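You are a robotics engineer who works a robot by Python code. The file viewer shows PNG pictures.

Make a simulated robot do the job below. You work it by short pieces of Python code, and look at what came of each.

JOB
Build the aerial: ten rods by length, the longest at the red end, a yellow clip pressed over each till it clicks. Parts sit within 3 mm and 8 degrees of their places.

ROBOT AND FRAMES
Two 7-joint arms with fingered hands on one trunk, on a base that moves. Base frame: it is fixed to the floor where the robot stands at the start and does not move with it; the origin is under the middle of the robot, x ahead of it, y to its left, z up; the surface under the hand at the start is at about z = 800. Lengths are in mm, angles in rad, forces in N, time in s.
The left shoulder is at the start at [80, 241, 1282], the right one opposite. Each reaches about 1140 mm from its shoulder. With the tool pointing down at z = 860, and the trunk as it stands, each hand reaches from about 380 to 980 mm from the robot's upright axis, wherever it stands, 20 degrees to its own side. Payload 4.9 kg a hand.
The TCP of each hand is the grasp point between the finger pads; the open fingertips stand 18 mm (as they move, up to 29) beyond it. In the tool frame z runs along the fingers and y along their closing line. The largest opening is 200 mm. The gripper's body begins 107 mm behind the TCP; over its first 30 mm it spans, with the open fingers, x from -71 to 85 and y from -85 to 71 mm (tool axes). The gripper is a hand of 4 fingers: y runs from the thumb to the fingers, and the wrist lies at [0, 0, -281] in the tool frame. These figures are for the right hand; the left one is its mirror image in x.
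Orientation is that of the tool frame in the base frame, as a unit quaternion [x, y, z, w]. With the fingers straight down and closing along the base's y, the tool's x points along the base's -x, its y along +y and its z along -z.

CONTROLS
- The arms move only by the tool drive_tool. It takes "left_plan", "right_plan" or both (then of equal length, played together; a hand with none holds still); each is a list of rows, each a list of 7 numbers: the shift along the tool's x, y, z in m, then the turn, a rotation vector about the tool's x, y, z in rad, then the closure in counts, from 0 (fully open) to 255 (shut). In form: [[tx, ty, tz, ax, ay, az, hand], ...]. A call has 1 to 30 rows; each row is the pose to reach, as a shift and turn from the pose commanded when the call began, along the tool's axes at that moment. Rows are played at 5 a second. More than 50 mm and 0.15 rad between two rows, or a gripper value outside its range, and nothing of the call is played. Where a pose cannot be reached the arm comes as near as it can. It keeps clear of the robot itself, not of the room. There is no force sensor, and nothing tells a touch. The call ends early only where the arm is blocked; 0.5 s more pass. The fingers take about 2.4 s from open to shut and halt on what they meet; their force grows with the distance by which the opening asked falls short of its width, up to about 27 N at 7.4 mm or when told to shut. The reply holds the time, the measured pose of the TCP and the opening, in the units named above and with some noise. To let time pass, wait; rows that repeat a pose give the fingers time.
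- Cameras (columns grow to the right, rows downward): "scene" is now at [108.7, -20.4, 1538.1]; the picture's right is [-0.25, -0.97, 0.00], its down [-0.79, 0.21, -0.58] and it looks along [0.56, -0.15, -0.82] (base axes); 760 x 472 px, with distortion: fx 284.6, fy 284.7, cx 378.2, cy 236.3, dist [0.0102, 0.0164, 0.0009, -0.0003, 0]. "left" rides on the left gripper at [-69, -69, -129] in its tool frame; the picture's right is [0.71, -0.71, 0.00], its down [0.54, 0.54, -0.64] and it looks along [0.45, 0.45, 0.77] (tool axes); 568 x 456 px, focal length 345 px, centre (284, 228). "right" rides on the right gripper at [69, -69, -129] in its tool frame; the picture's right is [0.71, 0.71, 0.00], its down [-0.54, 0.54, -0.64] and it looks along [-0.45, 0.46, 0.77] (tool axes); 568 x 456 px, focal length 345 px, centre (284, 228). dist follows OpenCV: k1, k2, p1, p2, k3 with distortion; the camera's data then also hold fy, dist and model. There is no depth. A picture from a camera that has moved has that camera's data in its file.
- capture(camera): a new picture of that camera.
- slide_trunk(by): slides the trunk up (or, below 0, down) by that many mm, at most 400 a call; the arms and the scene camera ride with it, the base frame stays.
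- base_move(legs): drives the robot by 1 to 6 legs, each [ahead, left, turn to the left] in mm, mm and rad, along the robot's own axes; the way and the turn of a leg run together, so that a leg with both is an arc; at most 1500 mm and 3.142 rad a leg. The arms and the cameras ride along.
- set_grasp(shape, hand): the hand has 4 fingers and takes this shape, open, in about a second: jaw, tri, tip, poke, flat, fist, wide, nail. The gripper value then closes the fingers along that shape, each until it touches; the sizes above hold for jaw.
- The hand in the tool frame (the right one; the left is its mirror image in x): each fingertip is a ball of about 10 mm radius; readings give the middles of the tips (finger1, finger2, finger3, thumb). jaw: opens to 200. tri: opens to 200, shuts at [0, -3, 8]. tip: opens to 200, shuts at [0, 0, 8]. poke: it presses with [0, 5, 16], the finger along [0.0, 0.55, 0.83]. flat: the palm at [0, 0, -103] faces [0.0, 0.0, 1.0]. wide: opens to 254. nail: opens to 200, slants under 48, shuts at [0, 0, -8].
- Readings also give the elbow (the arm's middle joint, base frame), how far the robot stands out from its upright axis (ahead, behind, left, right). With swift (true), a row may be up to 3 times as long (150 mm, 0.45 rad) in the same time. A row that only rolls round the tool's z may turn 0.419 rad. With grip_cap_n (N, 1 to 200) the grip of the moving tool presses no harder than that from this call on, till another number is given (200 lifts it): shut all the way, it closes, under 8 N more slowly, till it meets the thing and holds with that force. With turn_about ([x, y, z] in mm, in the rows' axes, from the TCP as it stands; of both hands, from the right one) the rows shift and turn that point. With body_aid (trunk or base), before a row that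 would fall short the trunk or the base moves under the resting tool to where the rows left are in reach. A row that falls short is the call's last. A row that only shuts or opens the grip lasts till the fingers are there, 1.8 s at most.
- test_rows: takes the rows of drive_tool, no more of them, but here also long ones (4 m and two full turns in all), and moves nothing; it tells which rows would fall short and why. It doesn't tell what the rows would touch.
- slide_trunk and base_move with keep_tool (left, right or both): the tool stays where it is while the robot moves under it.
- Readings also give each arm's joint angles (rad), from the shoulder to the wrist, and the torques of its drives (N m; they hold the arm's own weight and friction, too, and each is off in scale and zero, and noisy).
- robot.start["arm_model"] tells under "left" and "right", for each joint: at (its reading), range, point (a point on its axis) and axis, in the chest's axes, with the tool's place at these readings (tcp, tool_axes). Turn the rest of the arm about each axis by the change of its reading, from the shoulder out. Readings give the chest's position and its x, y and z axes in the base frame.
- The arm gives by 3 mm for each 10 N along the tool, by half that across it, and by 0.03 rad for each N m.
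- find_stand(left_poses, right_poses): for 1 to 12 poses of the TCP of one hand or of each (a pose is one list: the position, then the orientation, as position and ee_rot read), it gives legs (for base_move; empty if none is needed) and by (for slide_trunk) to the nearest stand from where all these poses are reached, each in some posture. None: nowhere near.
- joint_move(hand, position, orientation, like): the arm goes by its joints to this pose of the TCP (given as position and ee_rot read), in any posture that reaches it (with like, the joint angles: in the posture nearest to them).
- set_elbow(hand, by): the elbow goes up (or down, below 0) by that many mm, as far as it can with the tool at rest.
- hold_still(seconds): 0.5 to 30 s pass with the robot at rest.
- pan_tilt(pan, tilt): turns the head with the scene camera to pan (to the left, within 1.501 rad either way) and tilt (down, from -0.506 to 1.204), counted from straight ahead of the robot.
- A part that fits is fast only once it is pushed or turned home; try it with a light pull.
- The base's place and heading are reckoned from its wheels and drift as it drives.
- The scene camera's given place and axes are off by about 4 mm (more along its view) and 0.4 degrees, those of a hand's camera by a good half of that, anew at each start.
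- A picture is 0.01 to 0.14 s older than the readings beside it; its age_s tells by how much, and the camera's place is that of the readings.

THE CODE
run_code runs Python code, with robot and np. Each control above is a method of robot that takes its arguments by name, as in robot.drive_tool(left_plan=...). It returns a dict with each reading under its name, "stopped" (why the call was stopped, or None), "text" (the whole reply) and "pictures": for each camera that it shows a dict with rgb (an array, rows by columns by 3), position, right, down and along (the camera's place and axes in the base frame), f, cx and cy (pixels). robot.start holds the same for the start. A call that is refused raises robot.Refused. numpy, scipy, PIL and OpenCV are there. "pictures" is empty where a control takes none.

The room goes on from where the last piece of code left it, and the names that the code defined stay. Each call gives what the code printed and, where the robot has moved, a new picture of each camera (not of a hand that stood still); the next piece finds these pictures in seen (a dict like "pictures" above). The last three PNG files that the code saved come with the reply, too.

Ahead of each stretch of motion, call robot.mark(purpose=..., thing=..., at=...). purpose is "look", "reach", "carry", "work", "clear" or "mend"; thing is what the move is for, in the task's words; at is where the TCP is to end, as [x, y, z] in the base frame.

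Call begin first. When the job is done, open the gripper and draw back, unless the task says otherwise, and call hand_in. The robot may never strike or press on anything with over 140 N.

Request:
begin()

```text
The code runs in /workdir/runs/start0.
time_s: 0.0
left_position: [720.4, 158.8, 1161.5]
left_ee_rot: [0.0, 1.0, 0.001, -0.002]
left_finger_gap: 199.9
left_shape: jaw
left_fingertips: [[-109.7, -0.6, 7.9], [0.2, 110.2, 8.4], [109.5, -0.3, 7.9], [0.2, -110.1, 7.7]]
left_joint angles: [0.571, 1.504, -1.127, 1.597, 1.506, -2.014, 2.566]
left_joint torques: [2.32, 33.7, 15.87, 0.2, 0.29, 0.26, 0.32]
left_elbow: [474.5, 450.2, 1268.7]
right_position: [638.0, -460.3, 1082.4]
right_ee_rot: [0.0, 1.0, 0.0, 0.0]
right_finger_gap: 199.9
right_shape: jaw
right_fingertips: [[108.6, -0.2, 8.7], [-0.4, 108.7, 7.5], [-108.8, 0.6, 8.5], [0.6, -109.9, 7.9]]
right_joint angles: [1.152, 1.337, -1.161, 1.803, 1.417, -2.014, -1.005]
right_joint torques: [-3.01, 30.49, 16.45, 1.56, -0.12, -0.41, 0.04]
right_elbow: [293.1, -629.3, 1197.8]
trunk travel left (down, up): [-300.0, 540.0]
robot x, y, heading: [4.5, -1.6, -0.004]
stands out: [842.0, 300.0, 541.0, 717.0]
chest position: [4.9, -1.3, 1281.5]
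chest axes: [[1.0, 0.0, -0.0049], [0.0, 1.0, 0.0012], [0.0049, -0.0012, 1.0]]
head pan, tilt: [-0.255, 0.949]
at 0 s; pictures: scene, right, left
```

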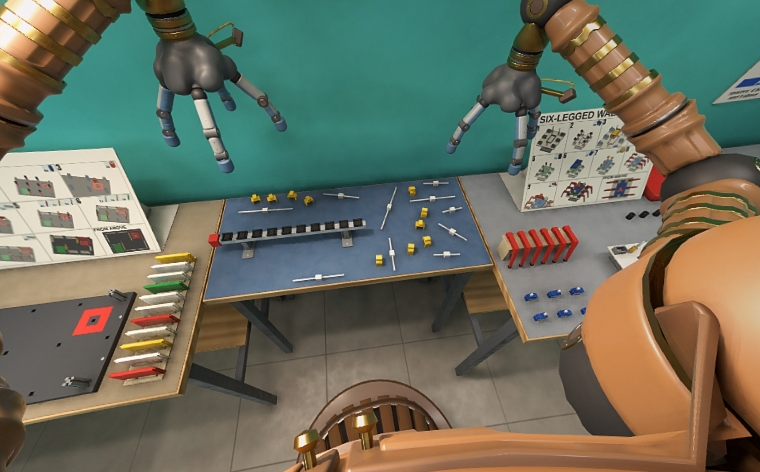

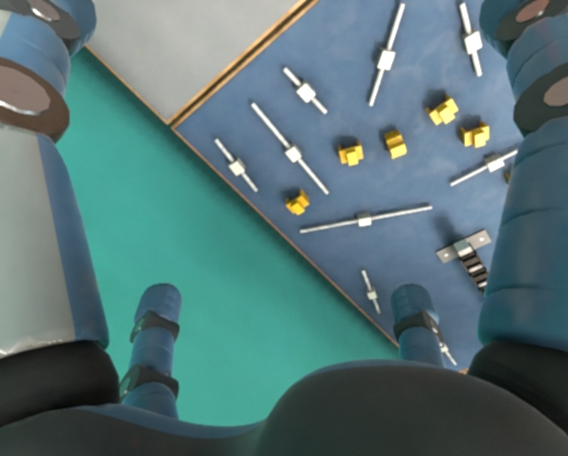

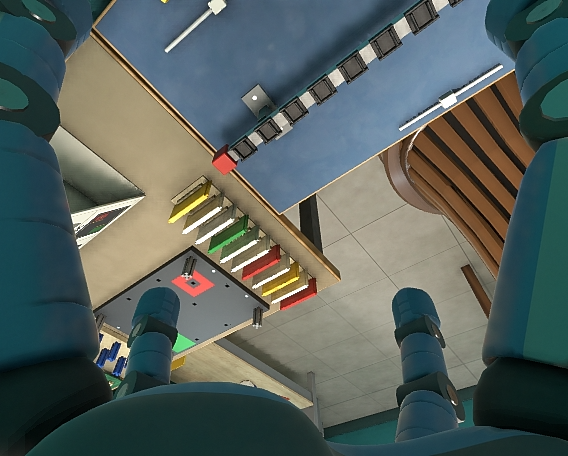

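```python
import cv2, numpy as np
from PIL import Image
print(robot.start.keys())
P=robot.start['pictures']
for k,v in P.items():
    print(k,{a:b for a,b in v.items() if a!='rgb'})
def up(img,box,s,name):
    x0,y0,x1,y1=box
    c=img[y0:y1,x0:x1]
    c=cv2.resize(c,None,fx=s,fy=s,interpolation=cv2.INTER_CUBIC)
    Image.fromarray(c).save(name)
up(P['scene']['rgb'],(195,165,505,310),5,'s.png')
up(P['right']['rgb'],(160,0,568,380),3,'r.png')
up(P['left']['rgb'],(140,0,530,230),4,'l.png')
print(robot.start['arm_model'])
print(robot.start['text'])
```

```text
dict_keys(['stopped', 'text', 'time_s', 'left_position', 'left_ee_rot', 'left_finger_gap', 'left_shape', 'left_fingertips', 'left_joint angles', 'left_joint torques', 'left_elbow', 'right_position', 'right_ee_rot', 'right_finger_gap', 'right_shape', 'right_fingertips', 'right_joint angles', 'right_joint torques', 'right_elbow', 'trunk travel left (down, up)', 'robot x, y, heading', 'stands out', 'chest position', 'chest axes', 'head pan, tilt', 'pictures', 'arm_model'])
scene {'position': array([ 108.7,  -20.4, 1538.1]), 'right': array([-2.524e-01, -9.676e-01,  1.000e-04]), 'down': array([-0.7891,  0.2058, -0.5787]), 'along': array([ 0.5599, -0.1462, -0.8155]), 'f': 284.6, 'cx': 378.2, 'cy': 236.3, 'fy': 284.7, 'dist': array([ 0.0102,  0.0164,  0.0009, -0.0003,  0.    ]), 'model': 'radial', 'age_s': 0.041}
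right {'position': array([ 568.8, -531. , 1212.8]), 'right': array([-0.7074,  0.7068,  0.001 ]), 'down': array([0.5422, 0.5419, 0.6422]), 'along': array([ 0.4534,  0.4548, -0.7665]), 'f': 344.7, 'cx': 284.0, 'cy': 228.0, 'age_s': 0.049}
left {'position': array([ 792.2,   91.2, 1291.8]), 'right': array([-7.074e-01, -7.068e-01,  5.000e-04]), 'down': array([-0.5407,  0.5416,  0.6436]), 'along': array([-0.4552,  0.455 , -0.7653]), 'f': 344.7, 'cx': 284.0, 'cy': 228.0, 'age_s': 0.038}
{'left': {'at': [0.5716, 1.50447, -1.12696, 1.59663, 1.50622, -2.01341, 2.56581], 'range': [[-1.8675, 1.8675], [-1.15192, 2.16421], [-2.56563, 2.56563], [0.03491, 2.56563], [-2.86234, 2.86234], [-2.00713, 2.00713], [-3.00197, 3.00197]], 'point': [[73.1, 242.6, 110.5], [73.7, 242.4, 0.2], [186.3, 314.8, -8.2], [470.3, 453.0, -9.9], [570.1, 374.5, 45.2], [707.2, 161.9, 166.8], [707.8, 161.8, 96.8]], 'axis': [[-0.0049, 0.0012, 1.0], [0.5409, -0.8411, 0.0036], [-0.8395, -0.5397, 0.0627], [0.1864, -0.3945, -0.8998], [-0.4885, 0.7574, -0.4333], [-0.8386, -0.5447, -0.0067], [-0.0086, 0.0009, 1.0]], 'slides': [False, False, False, False, False, False, False], 'tcp': [709.6, 161.6, -113.9], 'tool_axes': [[-1.0, -0.0002, -0.0086], [-0.0002, 1.0, -0.0009], [0.0086, -0.0009, -1.0]]}, 'right': {'at': [1.15209, 1.3371, -1.16082, 1.80275, 1.41651, -2.01324, -1.00496], 'range': [[-1.8675, 1.8675], [-1.15192, 2.16421], [-2.56563, 2.56563], [0.03491, 2.56563], [-2.86234, 2.86234], [-2.00713, 2.00713], [-3.00197, 3.00197]], 'point': [[73.1, -239.3, 111.1], [73.7, -239.4, 0.8], [126.9, -358.7, -29.9], [287.2, -625.1, -85.2], [411.8, -594.0, -33.4], [624.8, -457.7, 88.4], [625.4, -457.8, 18.4]], 'axis': [[0.0049, -0.0012, -1.0], [-0.9136, -0.4066, -0.004], [0.3966, -0.8891, -0.2285], [-0.2823, -0.355, 0.8912], [0.759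, 0.4856, 0.4338], [0.5364, -0.8439, 0.0062], [0.0086, -0.0019, -1.0]], 'slides': [False, False, False, False, False, False, False], 'tcp': [627.2, -458.2, -192.3], 'tool_axes': [[-1.0, -0.0004, -0.0086], [-0.0003, 1.0, -0.0019], [0.0086, -0.0019, -1.0]]}}
time_s: 0.0
left_position: [720.4, 158.8, 1161.5]
left_ee_rot: [0.0, 1.0, 0.001, -0.002]
left_finger_gap: 199.9
left_shape: jaw
left_fingertips: [[-109.7, -0.6, 7.9], [0.2, 110.2, 8.4], [109.5, -0.3, 7.9], [0.2, -110.1, 7.7]]
left_joint angles: [0.571, 1.504, -1.127, 1.597, 1.506, -2.014, 2.566]
left_joint torques: [2.32, 33.7, 15.87, 0.2, 0.29, 0.26, 0.32]
left_elbow: [474.5, 450.2, 1268.7]
right_position: [638.0, -460.3, 1082.4]
right_ee_rot: [0.0, 1.0, 0.0, 0.0]
right_finger_gap: 199.9
right_shape: jaw
right_fingertips: [[108.6, -0.2, 8.7], [-0.4, 108.7, 7.5], [-108.8, 0.6, 8.5], [0.6, -109.9, 7.9]]
right_joint angles: [1.152, 1.337, -1.161, 1.803, 1.417, -2.014, -1.005]
right_joint torques: [-3.01, 30.49, 16.45, 1.56, -0.12, -0.41, 0.04]
right_elbow: [293.1, -629.3, 1197.8]
trunk travel left (down, up): [-300.0, 540.0]
robot x, y, heading: [4.5, -1.6, -0.004]
stands out: [842.0, 300.0, 541.0, 717.0]
chest position: [4.9, -1.3, 1281.5]
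chest axes: [[1.0, 0.0, -0.0049], [0.0, 1.0, 0.0012], [0.0049, -0.0012, 1.0]]
head pan, tilt: [-0.255, 0.949]
at 0 s; pictures: s.png, r.png, l.png
```

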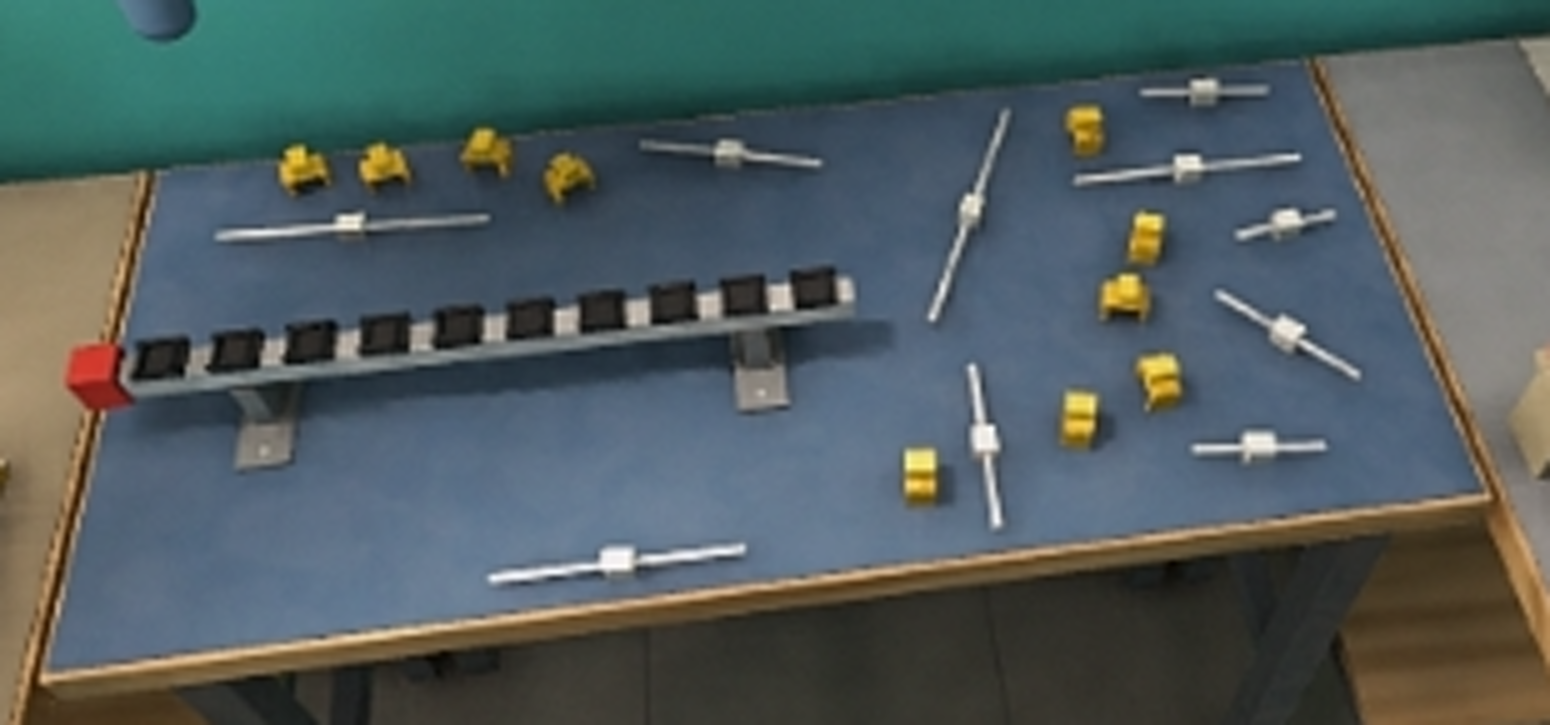

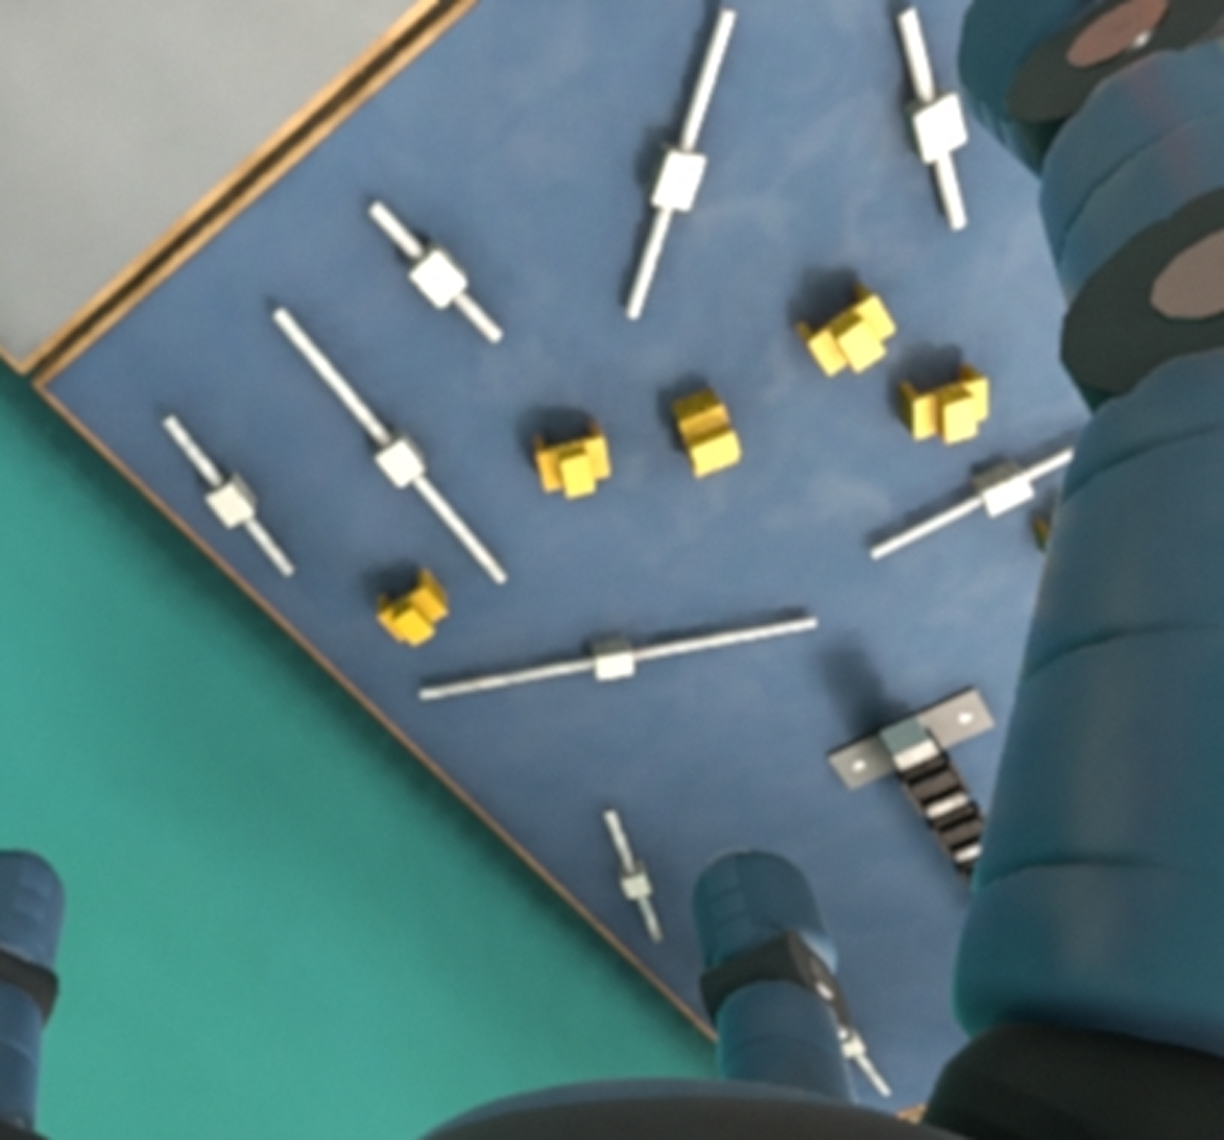

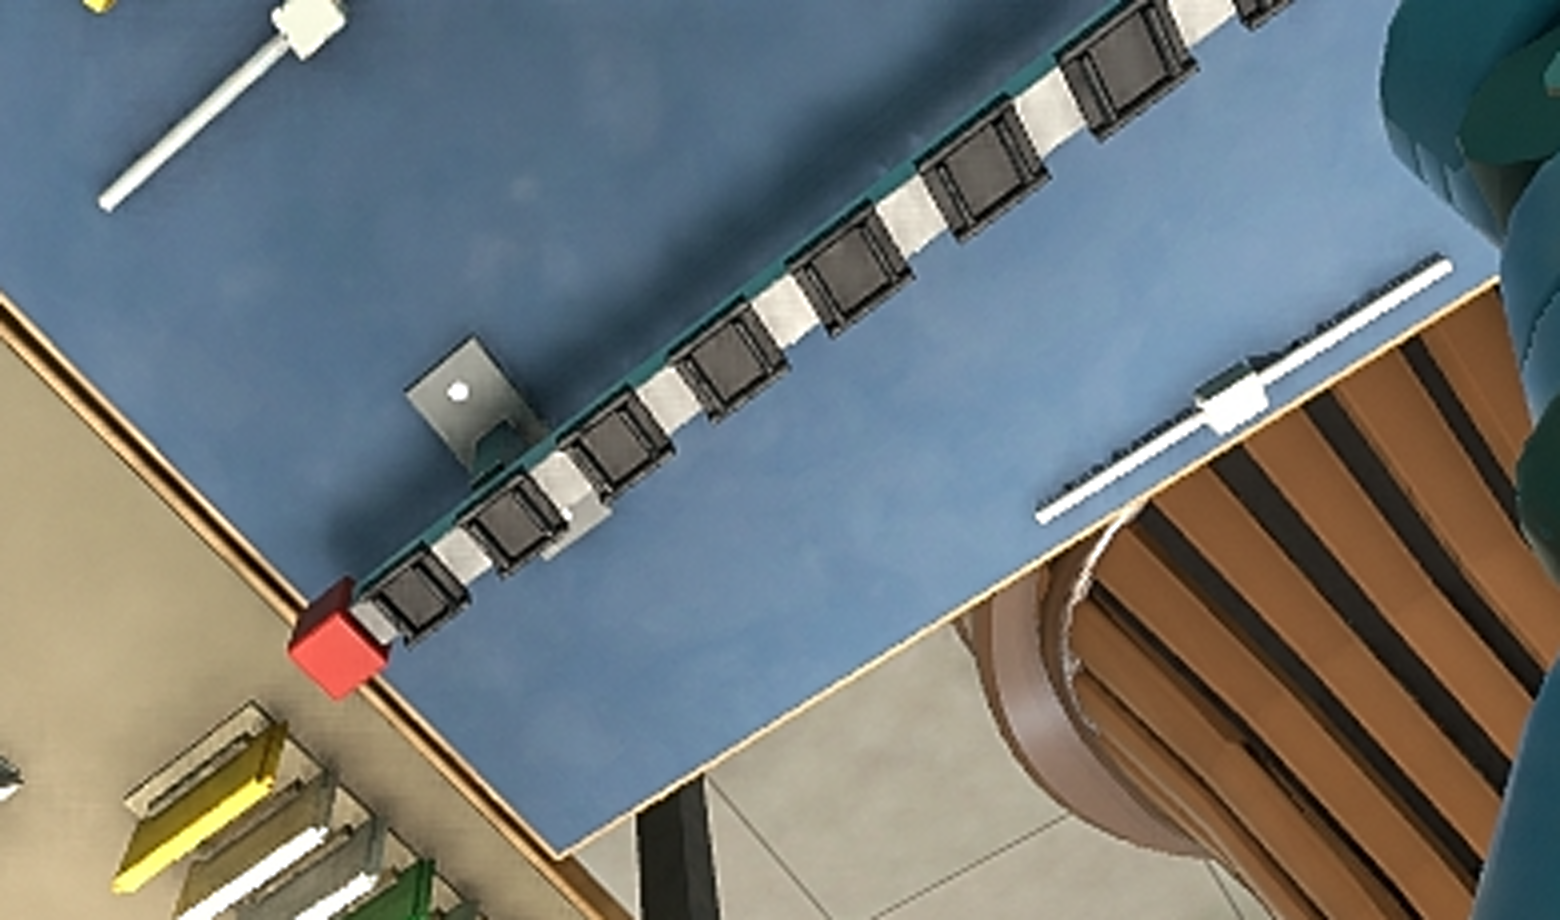

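```python
from scipy.spatial.transform import Rotation as Rot
from scipy.optimize import least_squares
np.set_printoptions(precision=2,suppress=True,linewidth=160)
def camR(c):
    return np.stack([c['right'],c['down'],c['along']],1).astype(float)
def ray(c,u,v):
    fy=c.get('fy',c['f'])
    if 'dist' in c and c['dist'] is not None:
        K=np.array([[c['f'],0,c['cx']],[0,fy,c['cy']],[0,0,1.]])
        x,y=cv2.undistortPoints(np.array([[[u,v]]],float),K,np.array(c['dist'],float))[0,0]
    else:
        x,y=(u-c['cx'])/c['f'],(v-c['cy'])/fy
    d=camR(c)@np.array([x,y,1.]); return d/np.linalg.norm(d)
def onz(c,u,v,z):
    d=ray(c,u,v); p=np.array(c['position'],float); return p+d*(z-p[2])/d[2]
def proj(c,X):
    X=np.atleast_2d(np.array(X,float))
    q=(X-np.array(c['position'],float))@camR(c)
    x,y=q[:,0]/q[:,2],q[:,1]/q[:,2]
    if 'dist' in c and c['dist'] is not None:
        k1,k2,p1,p2,k3=c['dist']; r2=x*x+y*y; k=1+k1*r2+k2*r2**2+k3*r2**3
        x,y=x*k+2*p1*x*y+p2*(r2+2*x*x), y*k+p1*(r2+2*y*y)+2*p2*x*y
    return np.stack([c['cx']+c['f']*x,c['cy']+c.get('fy',c['f'])*y],1)
def tri(obs):
    A=np.zeros((3,3));b=np.zeros(3)
    for c,u,v in obs:
        d=ray(c,u,v);M=np.eye(3)-np.outer(d,d);A+=M;b+=M@np.array(c['position'],float)
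    X=np.linalg.solve(A,b)
    return X,[np.linalg.norm(proj(c,X)[0]-[u,v]) for c,u,v in obs]
def cap(cam,n=6):
    rs=[robot.capture(camera=cam) for i in range(n)]
    cs=[r['pictures'][cam] for r in rs]
    c=dict(cs[0])
    c['rgb']=np.clip(np.mean([x['rgb'].astype(float) for x in cs],0)+.5,0,255).astype(np.uint8)
    for k in ['position','right','down','along']:
        c[k]=np.mean([x[k] for x in cs],0)
    U,S,Vt=np.linalg.svd(camR(c)); R=U@Vt
    c['right'],c['down'],c['along']=R.T
    c['r']=rs[-1]; c['rs']=[{k:v for k,v in r.items() if k!='pictures'} for r in rs]
    return c
S0=cap('scene',8);R0=cap('right',8);L0=cap('left',8)
print(S0['r']['text'])
for c in (S0,R0,L0): print(c['position'],c['along']*100)
print([r.get('right_position') for r in R0['rs']])
up(S0['rgb'],(195,165,505,310),5,'s.png')
up(R0['rgb'],(270,70,500,240),7,'r.png')
up(L0['rgb'],(300,0,480,110),8,'l.png')
```

```text
taken
[ 108.7  -20.4 1538.1] [ 55.99 -14.62 -81.55]
[ 568.8 -531.  1212.8] [ 45.34  45.48 -76.65]
[ 792.2   91.2 1291.8] [-45.52  45.5  -76.53]
[None, None, None, None, None, None, None, None]
at 0 s; pictures: s.png, r.png, l.png
```

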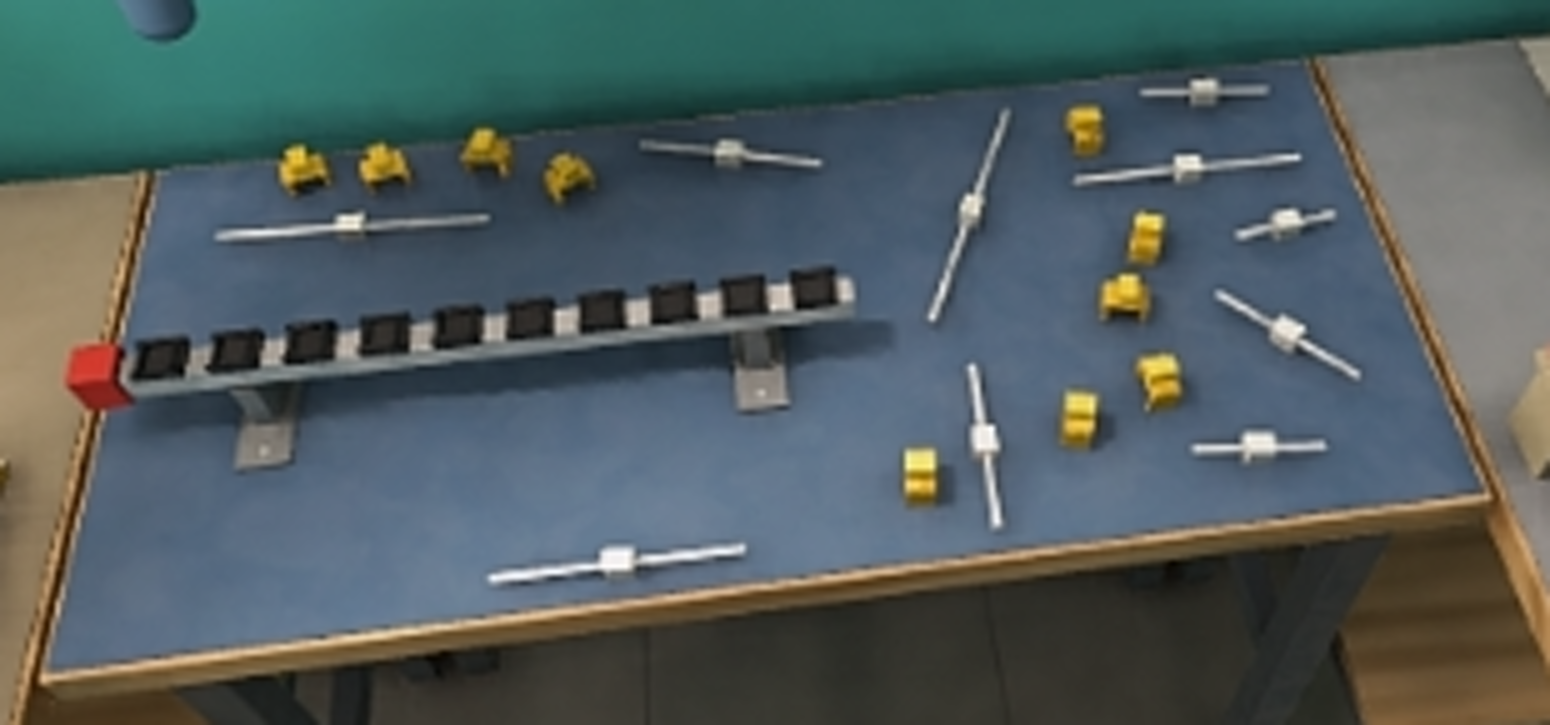

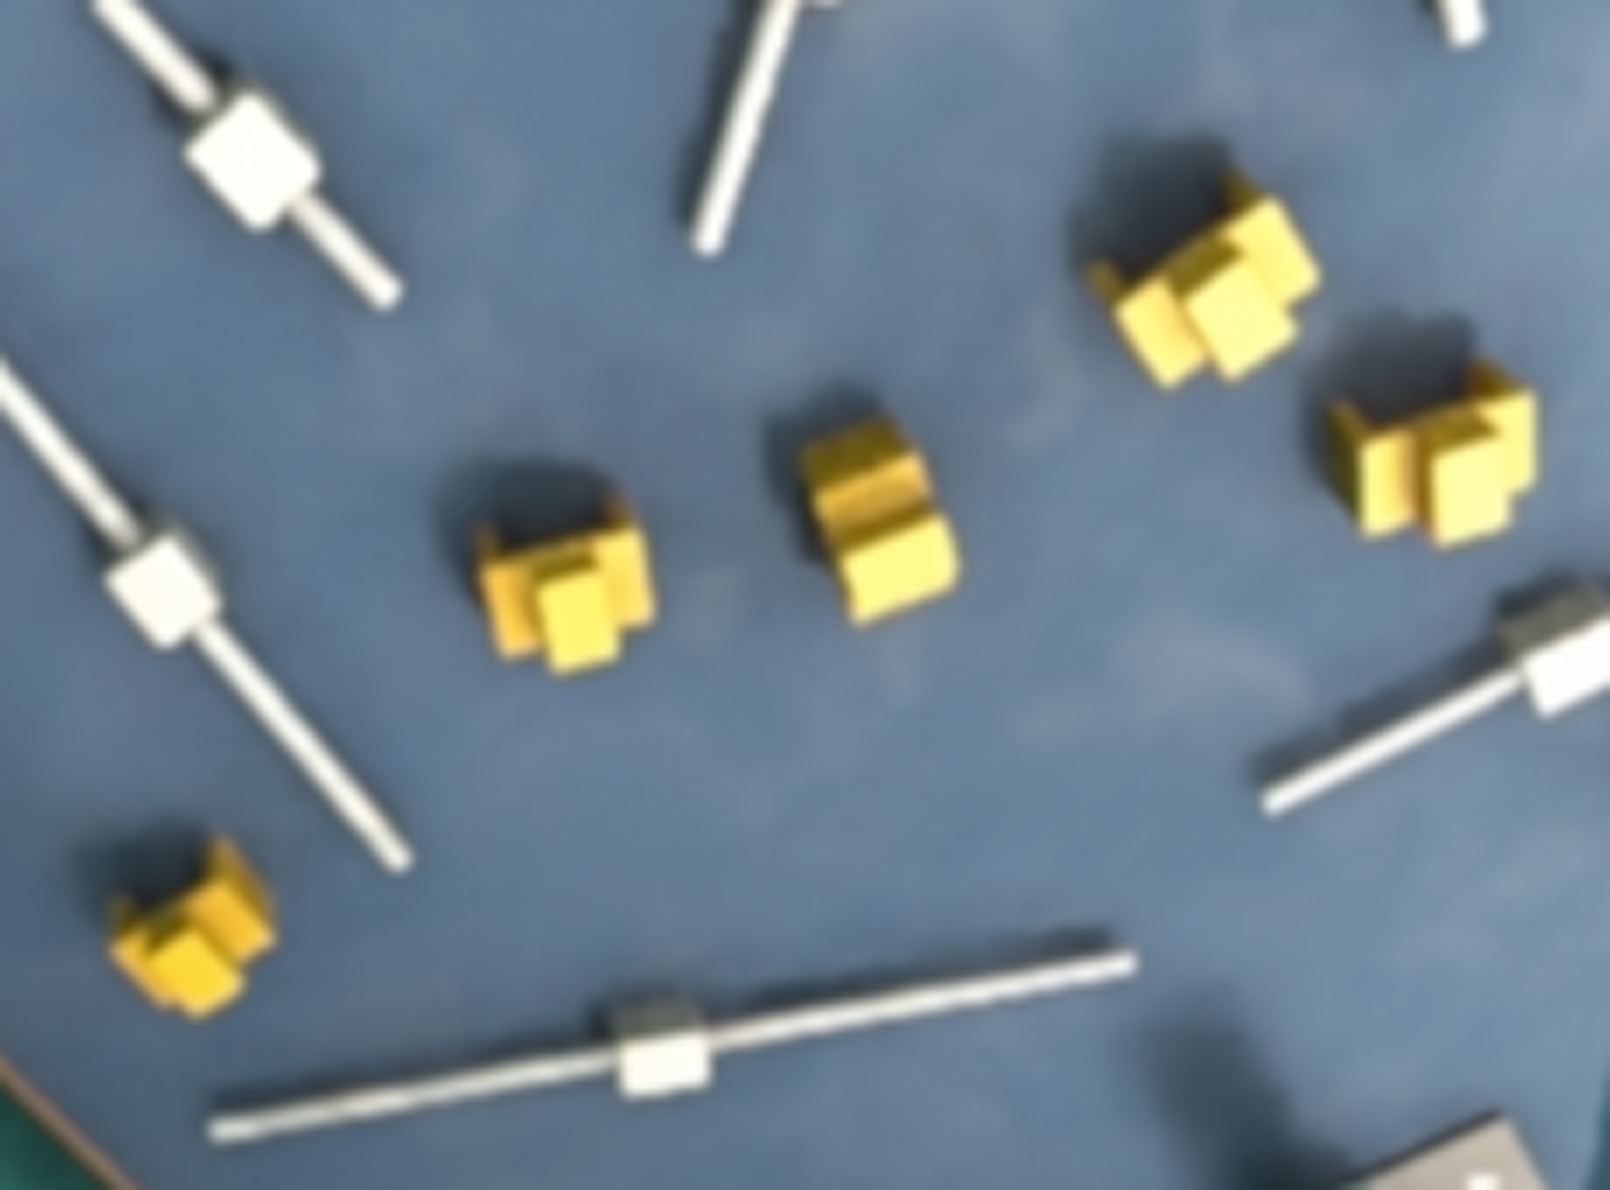

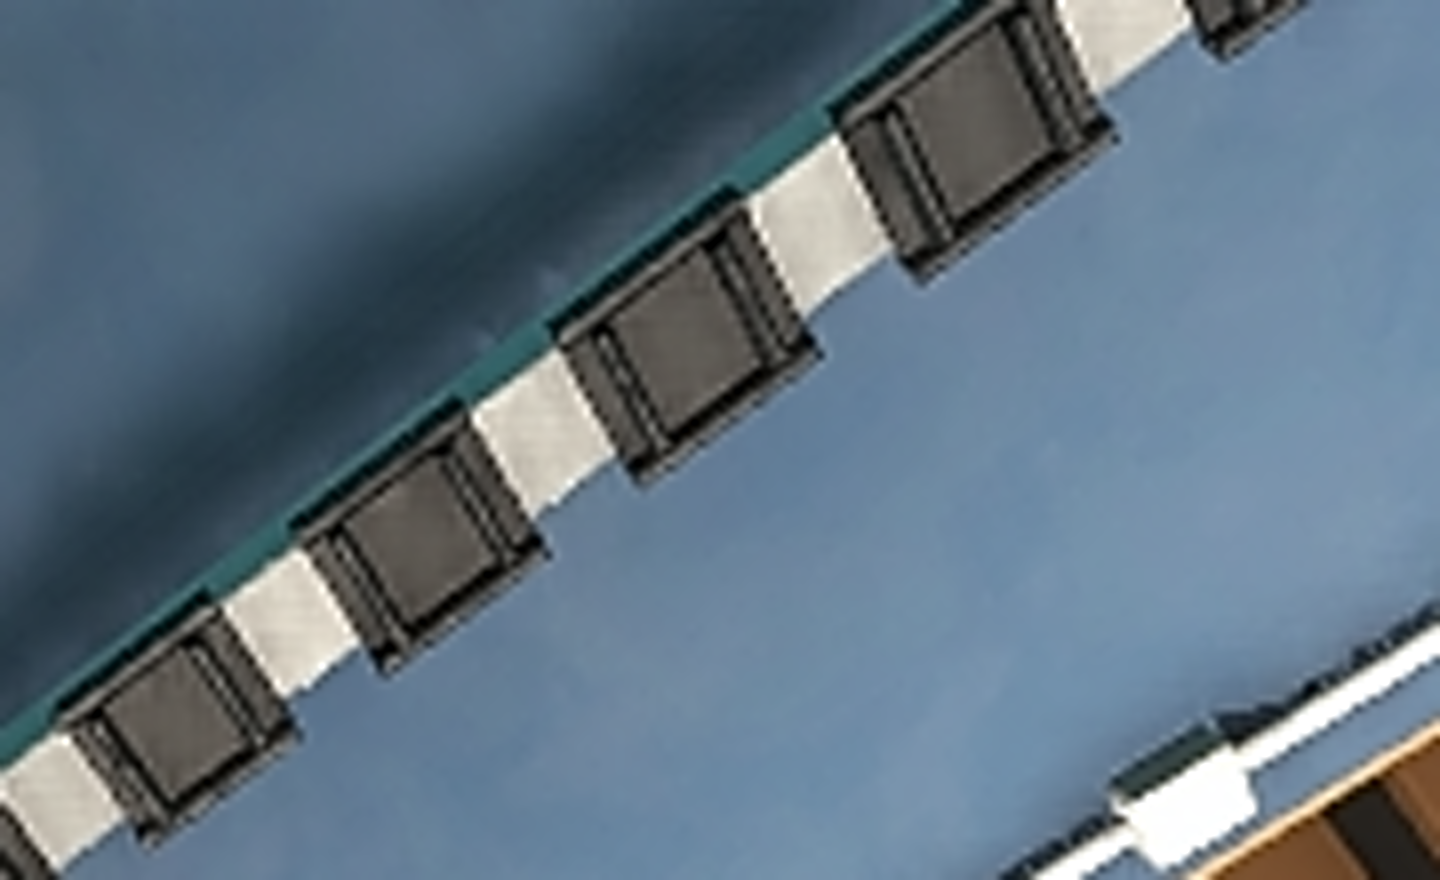

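```python
def cr(x0,y0,s): return lambda X,Y:(x0+(X+.5)/s-.5,y0+(Y+.5)/s-.5)
sc=cr(195,165,5); rc=cr(160,0,3); lc=cr(140,0,4)
rs={'A':((217,237),(490,218)),'B':((640,145),(822,163)),'C':((1007,110),(932,321)),'D':((1141,93),(1269,90)),'E':((1074,182),(1301,157)),
'F':((1237,237),(1335,214)),'G':((1217,293),(1360,377)),'H':((1192,450),(1326,445)),'I':((972,365),(997,527)),'J':((489,580),(746,549))}
rr={'D':((291,573),(168,419)),'E':((503,581),(279,312)),'F':((498,339),(375,205)),'G':((632,318),(728,10)),'H':((958,227),(907,9)),'C':((420,695),(817,622)),'B':((658,940),(610,812))}
for k in rr:
    E=[tri([(S0,*sc(*rs[k][i])),(R0,*rc(*rr[k][i]))]) for i in (0,1)]
    print(k,E[0][0],E[1][0],np.round(E[0][1]+E[1][1],2),np.linalg.norm(E[0][0]-E[1][0]))
for a,b in [(rs['J'][0],(1040,518)),(rs['J'][1],(1450,264)),(rs['A'][0],(103,205)),((93,362),(339,653)),((162,355),(416,595)),((238,347),(512,524)),((311,339),(616,445)),((385,331),(728,362)),((459,323),(850,270)),((531,315),(984,172)),((602,307),(1128,66))]:
    print(tri([(S0,*sc(*a)),(L0,*lc(*b))]))
for k in rs:
    E=[onz(S0,*sc(*p),806) for p in rs[k]]
    d=E[1]-E[0]
    print(k,(E[0]+E[1])/2,np.linalg.norm(d).round(1),np.degrees(np.arctan2(d[1],d[0])).round(1))
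a=robot.capture(camera='right');b=robot.capture(camera='right')
print(a.keys(),np.abs(a['pictures']['right']['rgb'].astype(int)-b['pictures']['right']['rgb']).mean())
```

```text
D [ 788.95 -365.76  811.91] [ 766.13 -454.39  815.18] [1.07 2.75 0.99 2.9 ] 91.5762118746877
E [ 721.38 -292.52  810.94] [ 700.51 -451.13  814.41] [0.82 2.02 1.02 3.17] 160.0173175213016
F [ 647.39 -382.42  811.26] [ 646.56 -452.38  814.68] [0.81 2.39 1.03 3.43] 70.05482085502508
G [ 605.18 -351.84  812.45] [ 522.29 -413.21  812.49] [1.01 2.98 0.85 3.16] 103.13747665519925
H [ 499.24 -293.97  810.91] [ 481.17 -372.24  813.31] [0.9  2.72 0.98 3.6 ] 80.36085265908396
C [ 798.55 -267.9   810.27] [ 629.54 -167.54  812.26] [1.03 2.37 1.01 2.26] 196.5771093361363
B [831.74  -9.1  810.04] [ 781.35 -128.78  811.09] [0.81 1.44 0.95 1.91] 129.861349151567
(array([520.63, 122.2 , 811.62]), [np.float64(0.2413285864331305), np.float64(0.47868244455260156)])
(array([502.02, -20.75, 813.31]), [np.float64(0.4044694330117509), np.float64(1.1111092967854646)])
(array([821.16, 274.97, 811.36]), [np.float64(0.08994827950857864), np.float64(0.21267152833119618)])
(array([682.95, 315.97, 871.66]), [np.float64(0.06923465245943991), np.float64(0.12297940899530009)])
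(array([678.58, 279.66, 871.63]), [np.float64(0.4539410439478196), np.float64(0.8580189045663213)])
(array([673.23, 238.3 , 871.98]), [np.float64(0.603984121543295), np.float64(1.2327970519236786)])
(array([668.15, 197.25, 872.16]), [np.float64(0.40201836699927096), np.float64(0.8933225549966688)])
(array([662.81, 155.96, 872.6 ]), [np.float64(0.48639398423686875), np.float64(1.1870917984697604)])
(array([657.66, 114.3 , 872.68]), [np.float64(0.545943107654266), np.float64(1.4781434162859772)])
(array([652.07,  72.98, 873.6 ]), [np.float64(0.5098502588093383), np.float64(1.5435681545505382)])
(array([646.7 ,  32.12, 874.38]), [np.float64(0.5300618140808999), np.float64(1.807646490375337)])
A [811.93 188.16 806.  ] 179.7 -99.2
B [814.99 -68.73 806.  ] 130.2 -112.2
C [ 722.57 -218.41  806.  ] 197.7 149.2
D [ 789.1 -413.8  806. ] 93.4 -102.8
E [ 720.09 -374.47  806.  ] 162.3 -96.3
F [ 655.25 -420.14  806.  ] 72.1 -88.2
G [ 570.47 -384.35  806.  ] 104.9 -143.9
H [ 495.73 -334.27  806.  ] 81.4 -102.1
I [ 540.73 -174.5   806.  ] 115.8 171.3
J [515.06  50.39 806.  ] 145.6 -96.9
dict_keys(['stopped', 'text', 'taken', 'pictures']) 9.917956202125032
at 0 s; pictures: none, as the robot has not moved
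```

```python
S0=cap('scene',30);R0=cap('right',30);L0=cap('left',30)
ZT=805
for n,p in dict(bl=(158,171),br=(1308,60),fl=(48,672),fr=(1482,492)).items(): print(n,onz(S0,*sc(*p),ZT))
print(tri([(S0,*sc(1308,60)),(R0,*rc(42,385))]))
print(tri([(S0,*sc(48,672)),(L0,*lc(560,850))]))
print('R edge',onz(R0,*rc(42,385),ZT),onz(R0,*rc(715,1035),ZT))
r7=cr(270,70,7)
for z in (816,819):
    print([onz(R0,*r7(*p),z) for p in [(186,153),(250,88),(321,170),(258,232)]])
# wall texture
def enh(img):
    g=img.astype(np.float32).sum(2)
    h=cv2.GaussianBlur(g,(0,0),2)/cv2.GaussianBlur(g,(0,0),20)
    return np.clip(128+(h-1)*3000,0,255).astype(np.uint8)
Image.fromarray(cv2.resize(enh(S0['rgb']),None,fx=2,fy=2)).save('s.png')
Image.fromarray(cv2.resize(enh(R0['rgb']),None,fx=2,fy=2)).save('r.png')
up(S0['rgb'],(0,0,760,472),2,'l.png')
```

```text
bl [899.53 317.73 805.  ]
br [ 801.71 -500.17  805.  ]
fl [529.71 357.56 805.  ]
fr [ 434.42 -450.13  805.  ]
(array([ 794.77, -498.94,  807.57]), [np.float64(1.005881033407048), np.float64(3.05393264490968)])
(array([532.35, 360.92, 801.01]), [np.float64(0.5039667465087129), np.float64(0.6501489667410183)])
R edge [ 792.36 -500.45  805.  ] [868.18 116.85 805.  ]
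[array([ 651.83, -427.99,  816.  ]), array([ 637.7 , -428.12,  816.  ]), array([ 638.25, -410.6 ,  816.  ]), array([ 652.25, -410.41,  816.  ])]
[array([ 651.2 , -428.77,  819.  ]), array([ 637.18, -428.9 ,  819.  ]), array([ 637.72, -411.51,  819.  ]), array([ 651.62, -411.32,  819.  ])]
at 0 s; pictures: s.png, r.png, l.png
```

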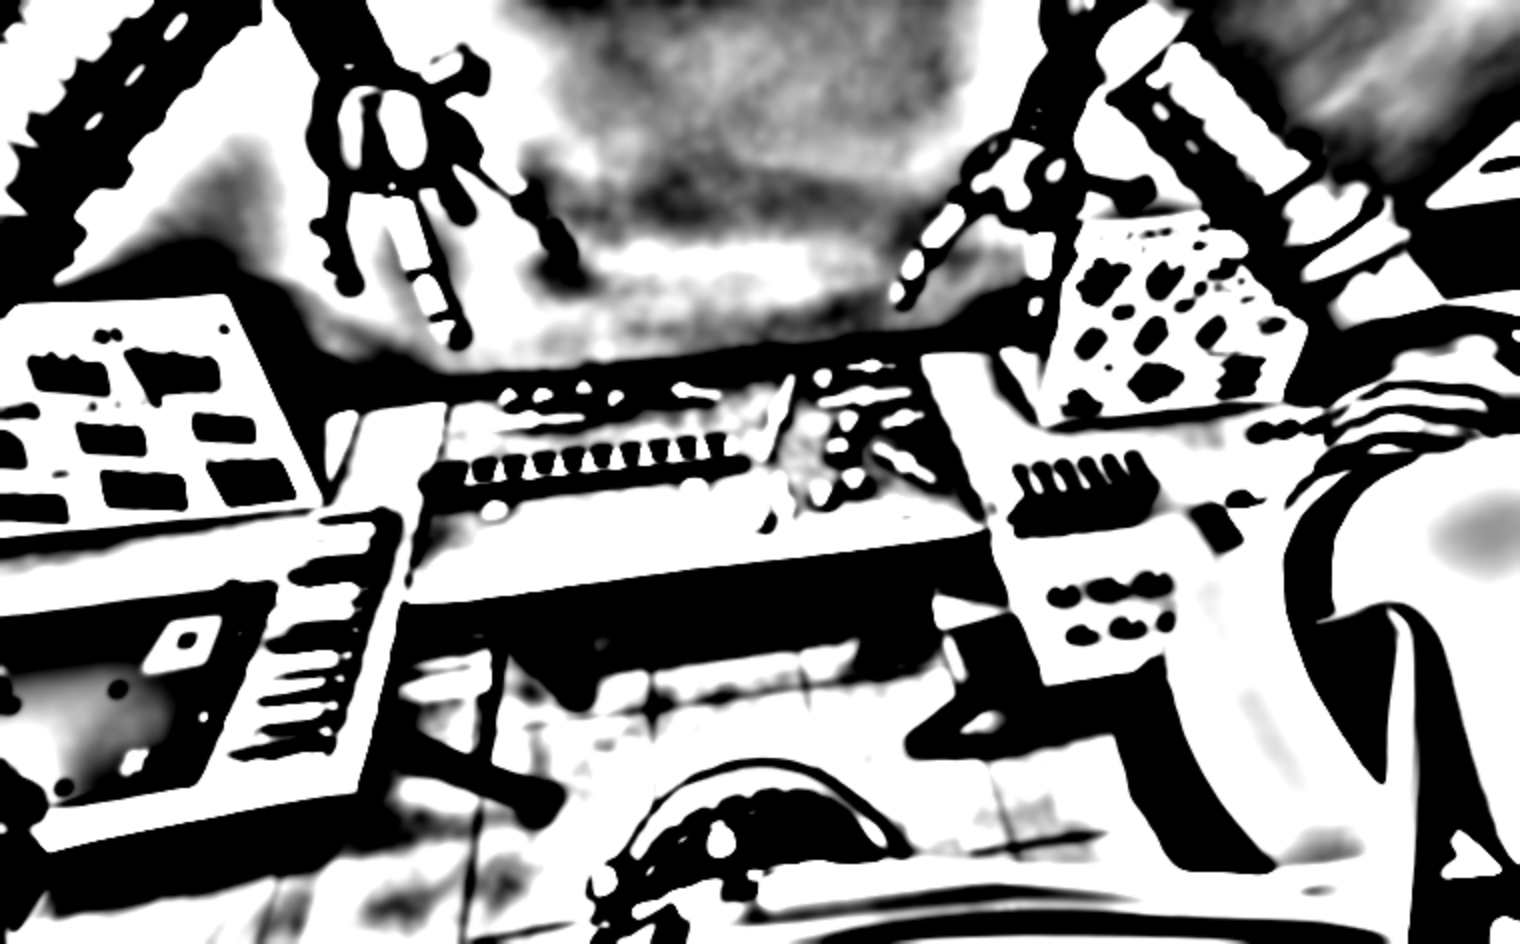

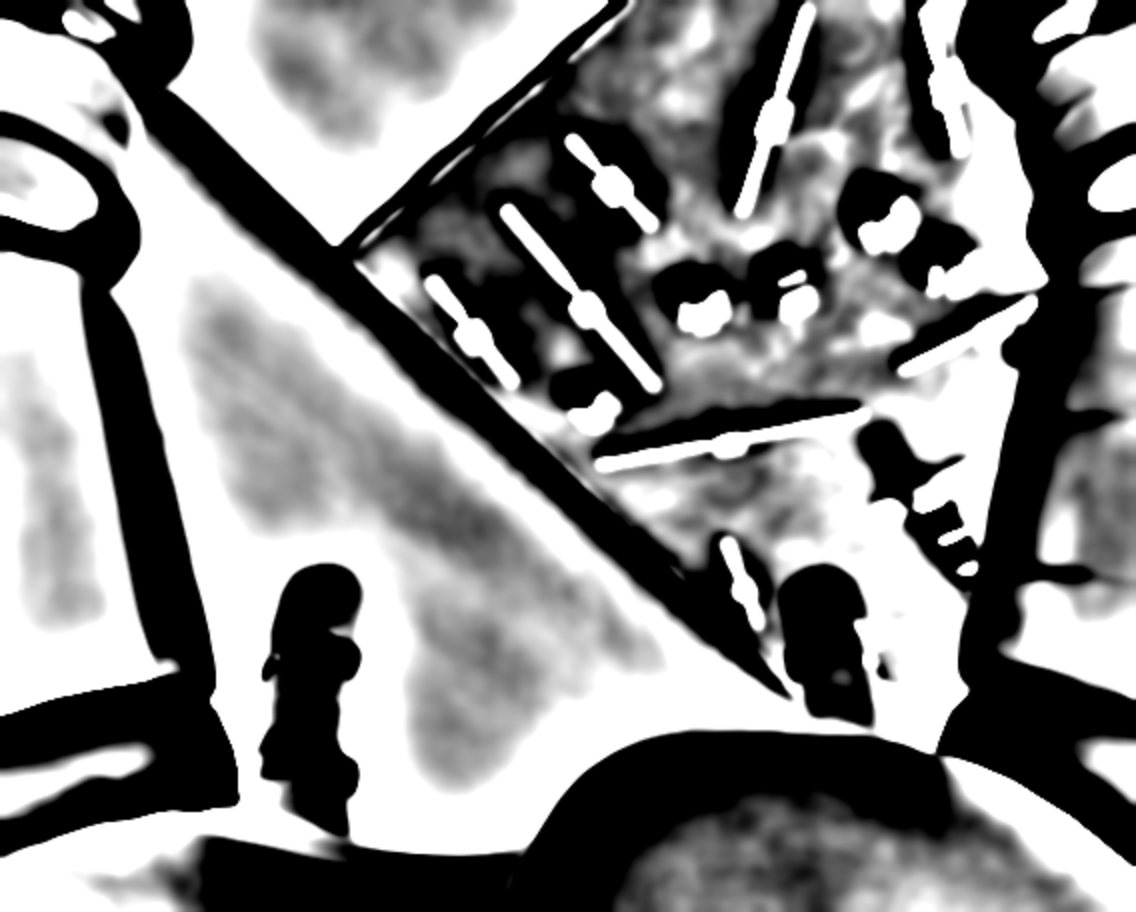

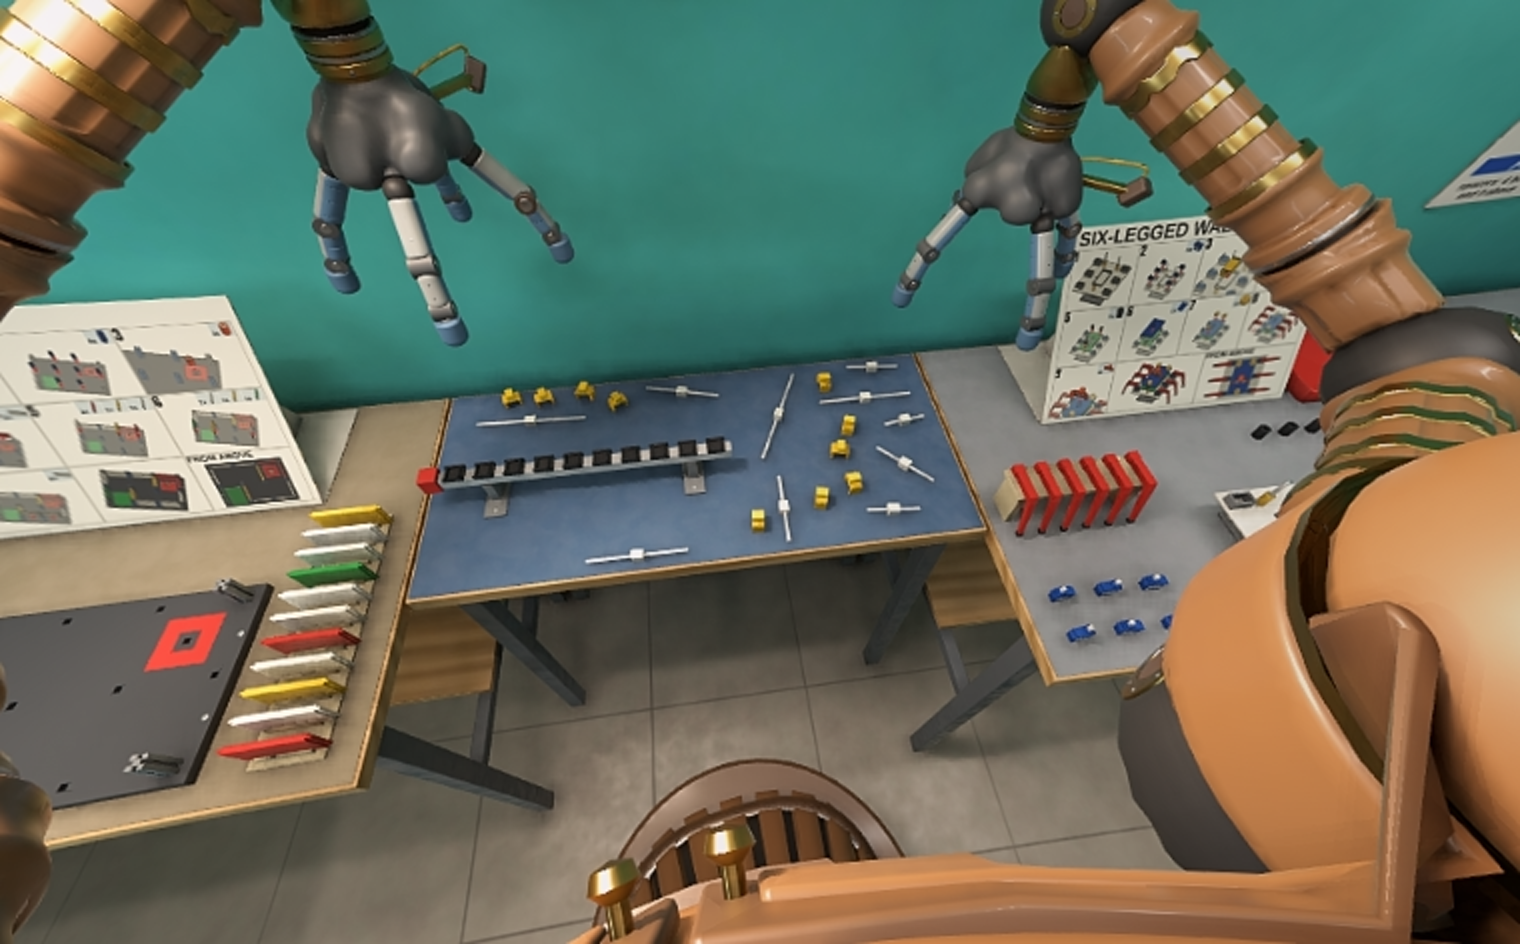

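```python
ea=np.array([792.4,-500.4]);eb=np.array([868.2,116.9]);tu=(eb-ea)/np.linalg.norm(eb-ea);tn=np.array([tu[1],-tu[0]])
print(tu,tn,np.degrees(np.arctan2(tn[1],tn[0])))
def wallmask(img):
    h=cv2.cvtColor(img,cv2.COLOR_RGB2HSV)
    m=((h[...,0]>75)&(h[...,0]<93)&(h[...,1]>90)).astype(np.uint8)
    return cv2.erode(m,np.ones((7,7),np.uint8))
def warp(c,d,ss,zs):
    Sg,Zg=np.meshgrid(ss,zs)
    X=np.stack([ea[0]+tu[0]*Sg+tn[0]*d,ea[1]+tu[1]*Sg+tn[1]*d,Zg],-1).reshape(-1,3)
    p=proj(c,X).astype(np.float32).reshape(len(zs),len(ss),2)
    g=cv2.remap(c['rgb'][...,1].astype(np.float32),p[...,0],p[...,1],cv2.INTER_LINEAR)
    m=cv2.remap(wallmask(c['rgb']).astype(np.float32),p[...,0],p[...,1],cv2.INTER_NEAREST)
    return np.log(g+1),m
def bp(g,m,a,b):
    f=lambda s:cv2.GaussianBlur(g*m,(0,0),s)/(cv2.GaussianBlur(m,(0,0),s)+1e-6)
    return f(a)-f(b)
ss=np.arange(-200,900,4.);zs=np.arange(1300,450,-4.)
for d in range(0,420,20):
    g1,m1=warp(S0,d,ss,zs);g2,m2=warp(R0,d,ss,zs);m=m1*m2
    o=[]
    for a,b in((1.5,5),(3,12)):
        h1=bp(g1,m,a,b);h2=bp(g2,m,a,b);k=cv2.erode(m,np.ones((15,15)))>0
        o.append(np.corrcoef(h1[k],h2[k])[0,1])
    print(d,k.sum(),np.round(o,3))
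ims=[]
for c in (S0,R0):
    g,m=warp(c,100,ss,zs);h=bp(g,m,1,25)
    ims.append(np.clip(128+h*1500,0,255)*m)
Image.fromarray(cv2.resize(np.hstack(ims).astype(np.uint8),None,fx=2.5,fy=2.5)).save('s.png')
```

```text
[0.12 0.99] [ 0.99 -0.12] -7.000465470803275
0 2468 [0.88 0.85]
20 2809 [0.88 0.88]
40 3197 [0.51 0.64]
60 3615 [0.12 0.45]
80 4046 [-0.15  0.3 ]
100 4507 [-0.32  0.2 ]
120 4981 [-0.4   0.13]
140 5524 [-0.38  0.1 ]
160 6056 [-0.36  0.09]
180 6584 [-0.3   0.08]
200 7122 [-0.24  0.07]
220 7702 [-0.22  0.06]
240 8248 [-0.23  0.02]
260 8778 [-0.22 -0.05]
280 9282 [-0.2  -0.07]
300 9855 [-0.16 -0.05]
320 10435 [-0.15 -0.05]
340 11011 [-0.14 -0.03]
360 11495 [-0.13 -0.06]
380 11965 [-0.13 -0.15]
400 12881 [0.27 0.44]
at 0 s; pictures: s.png
```

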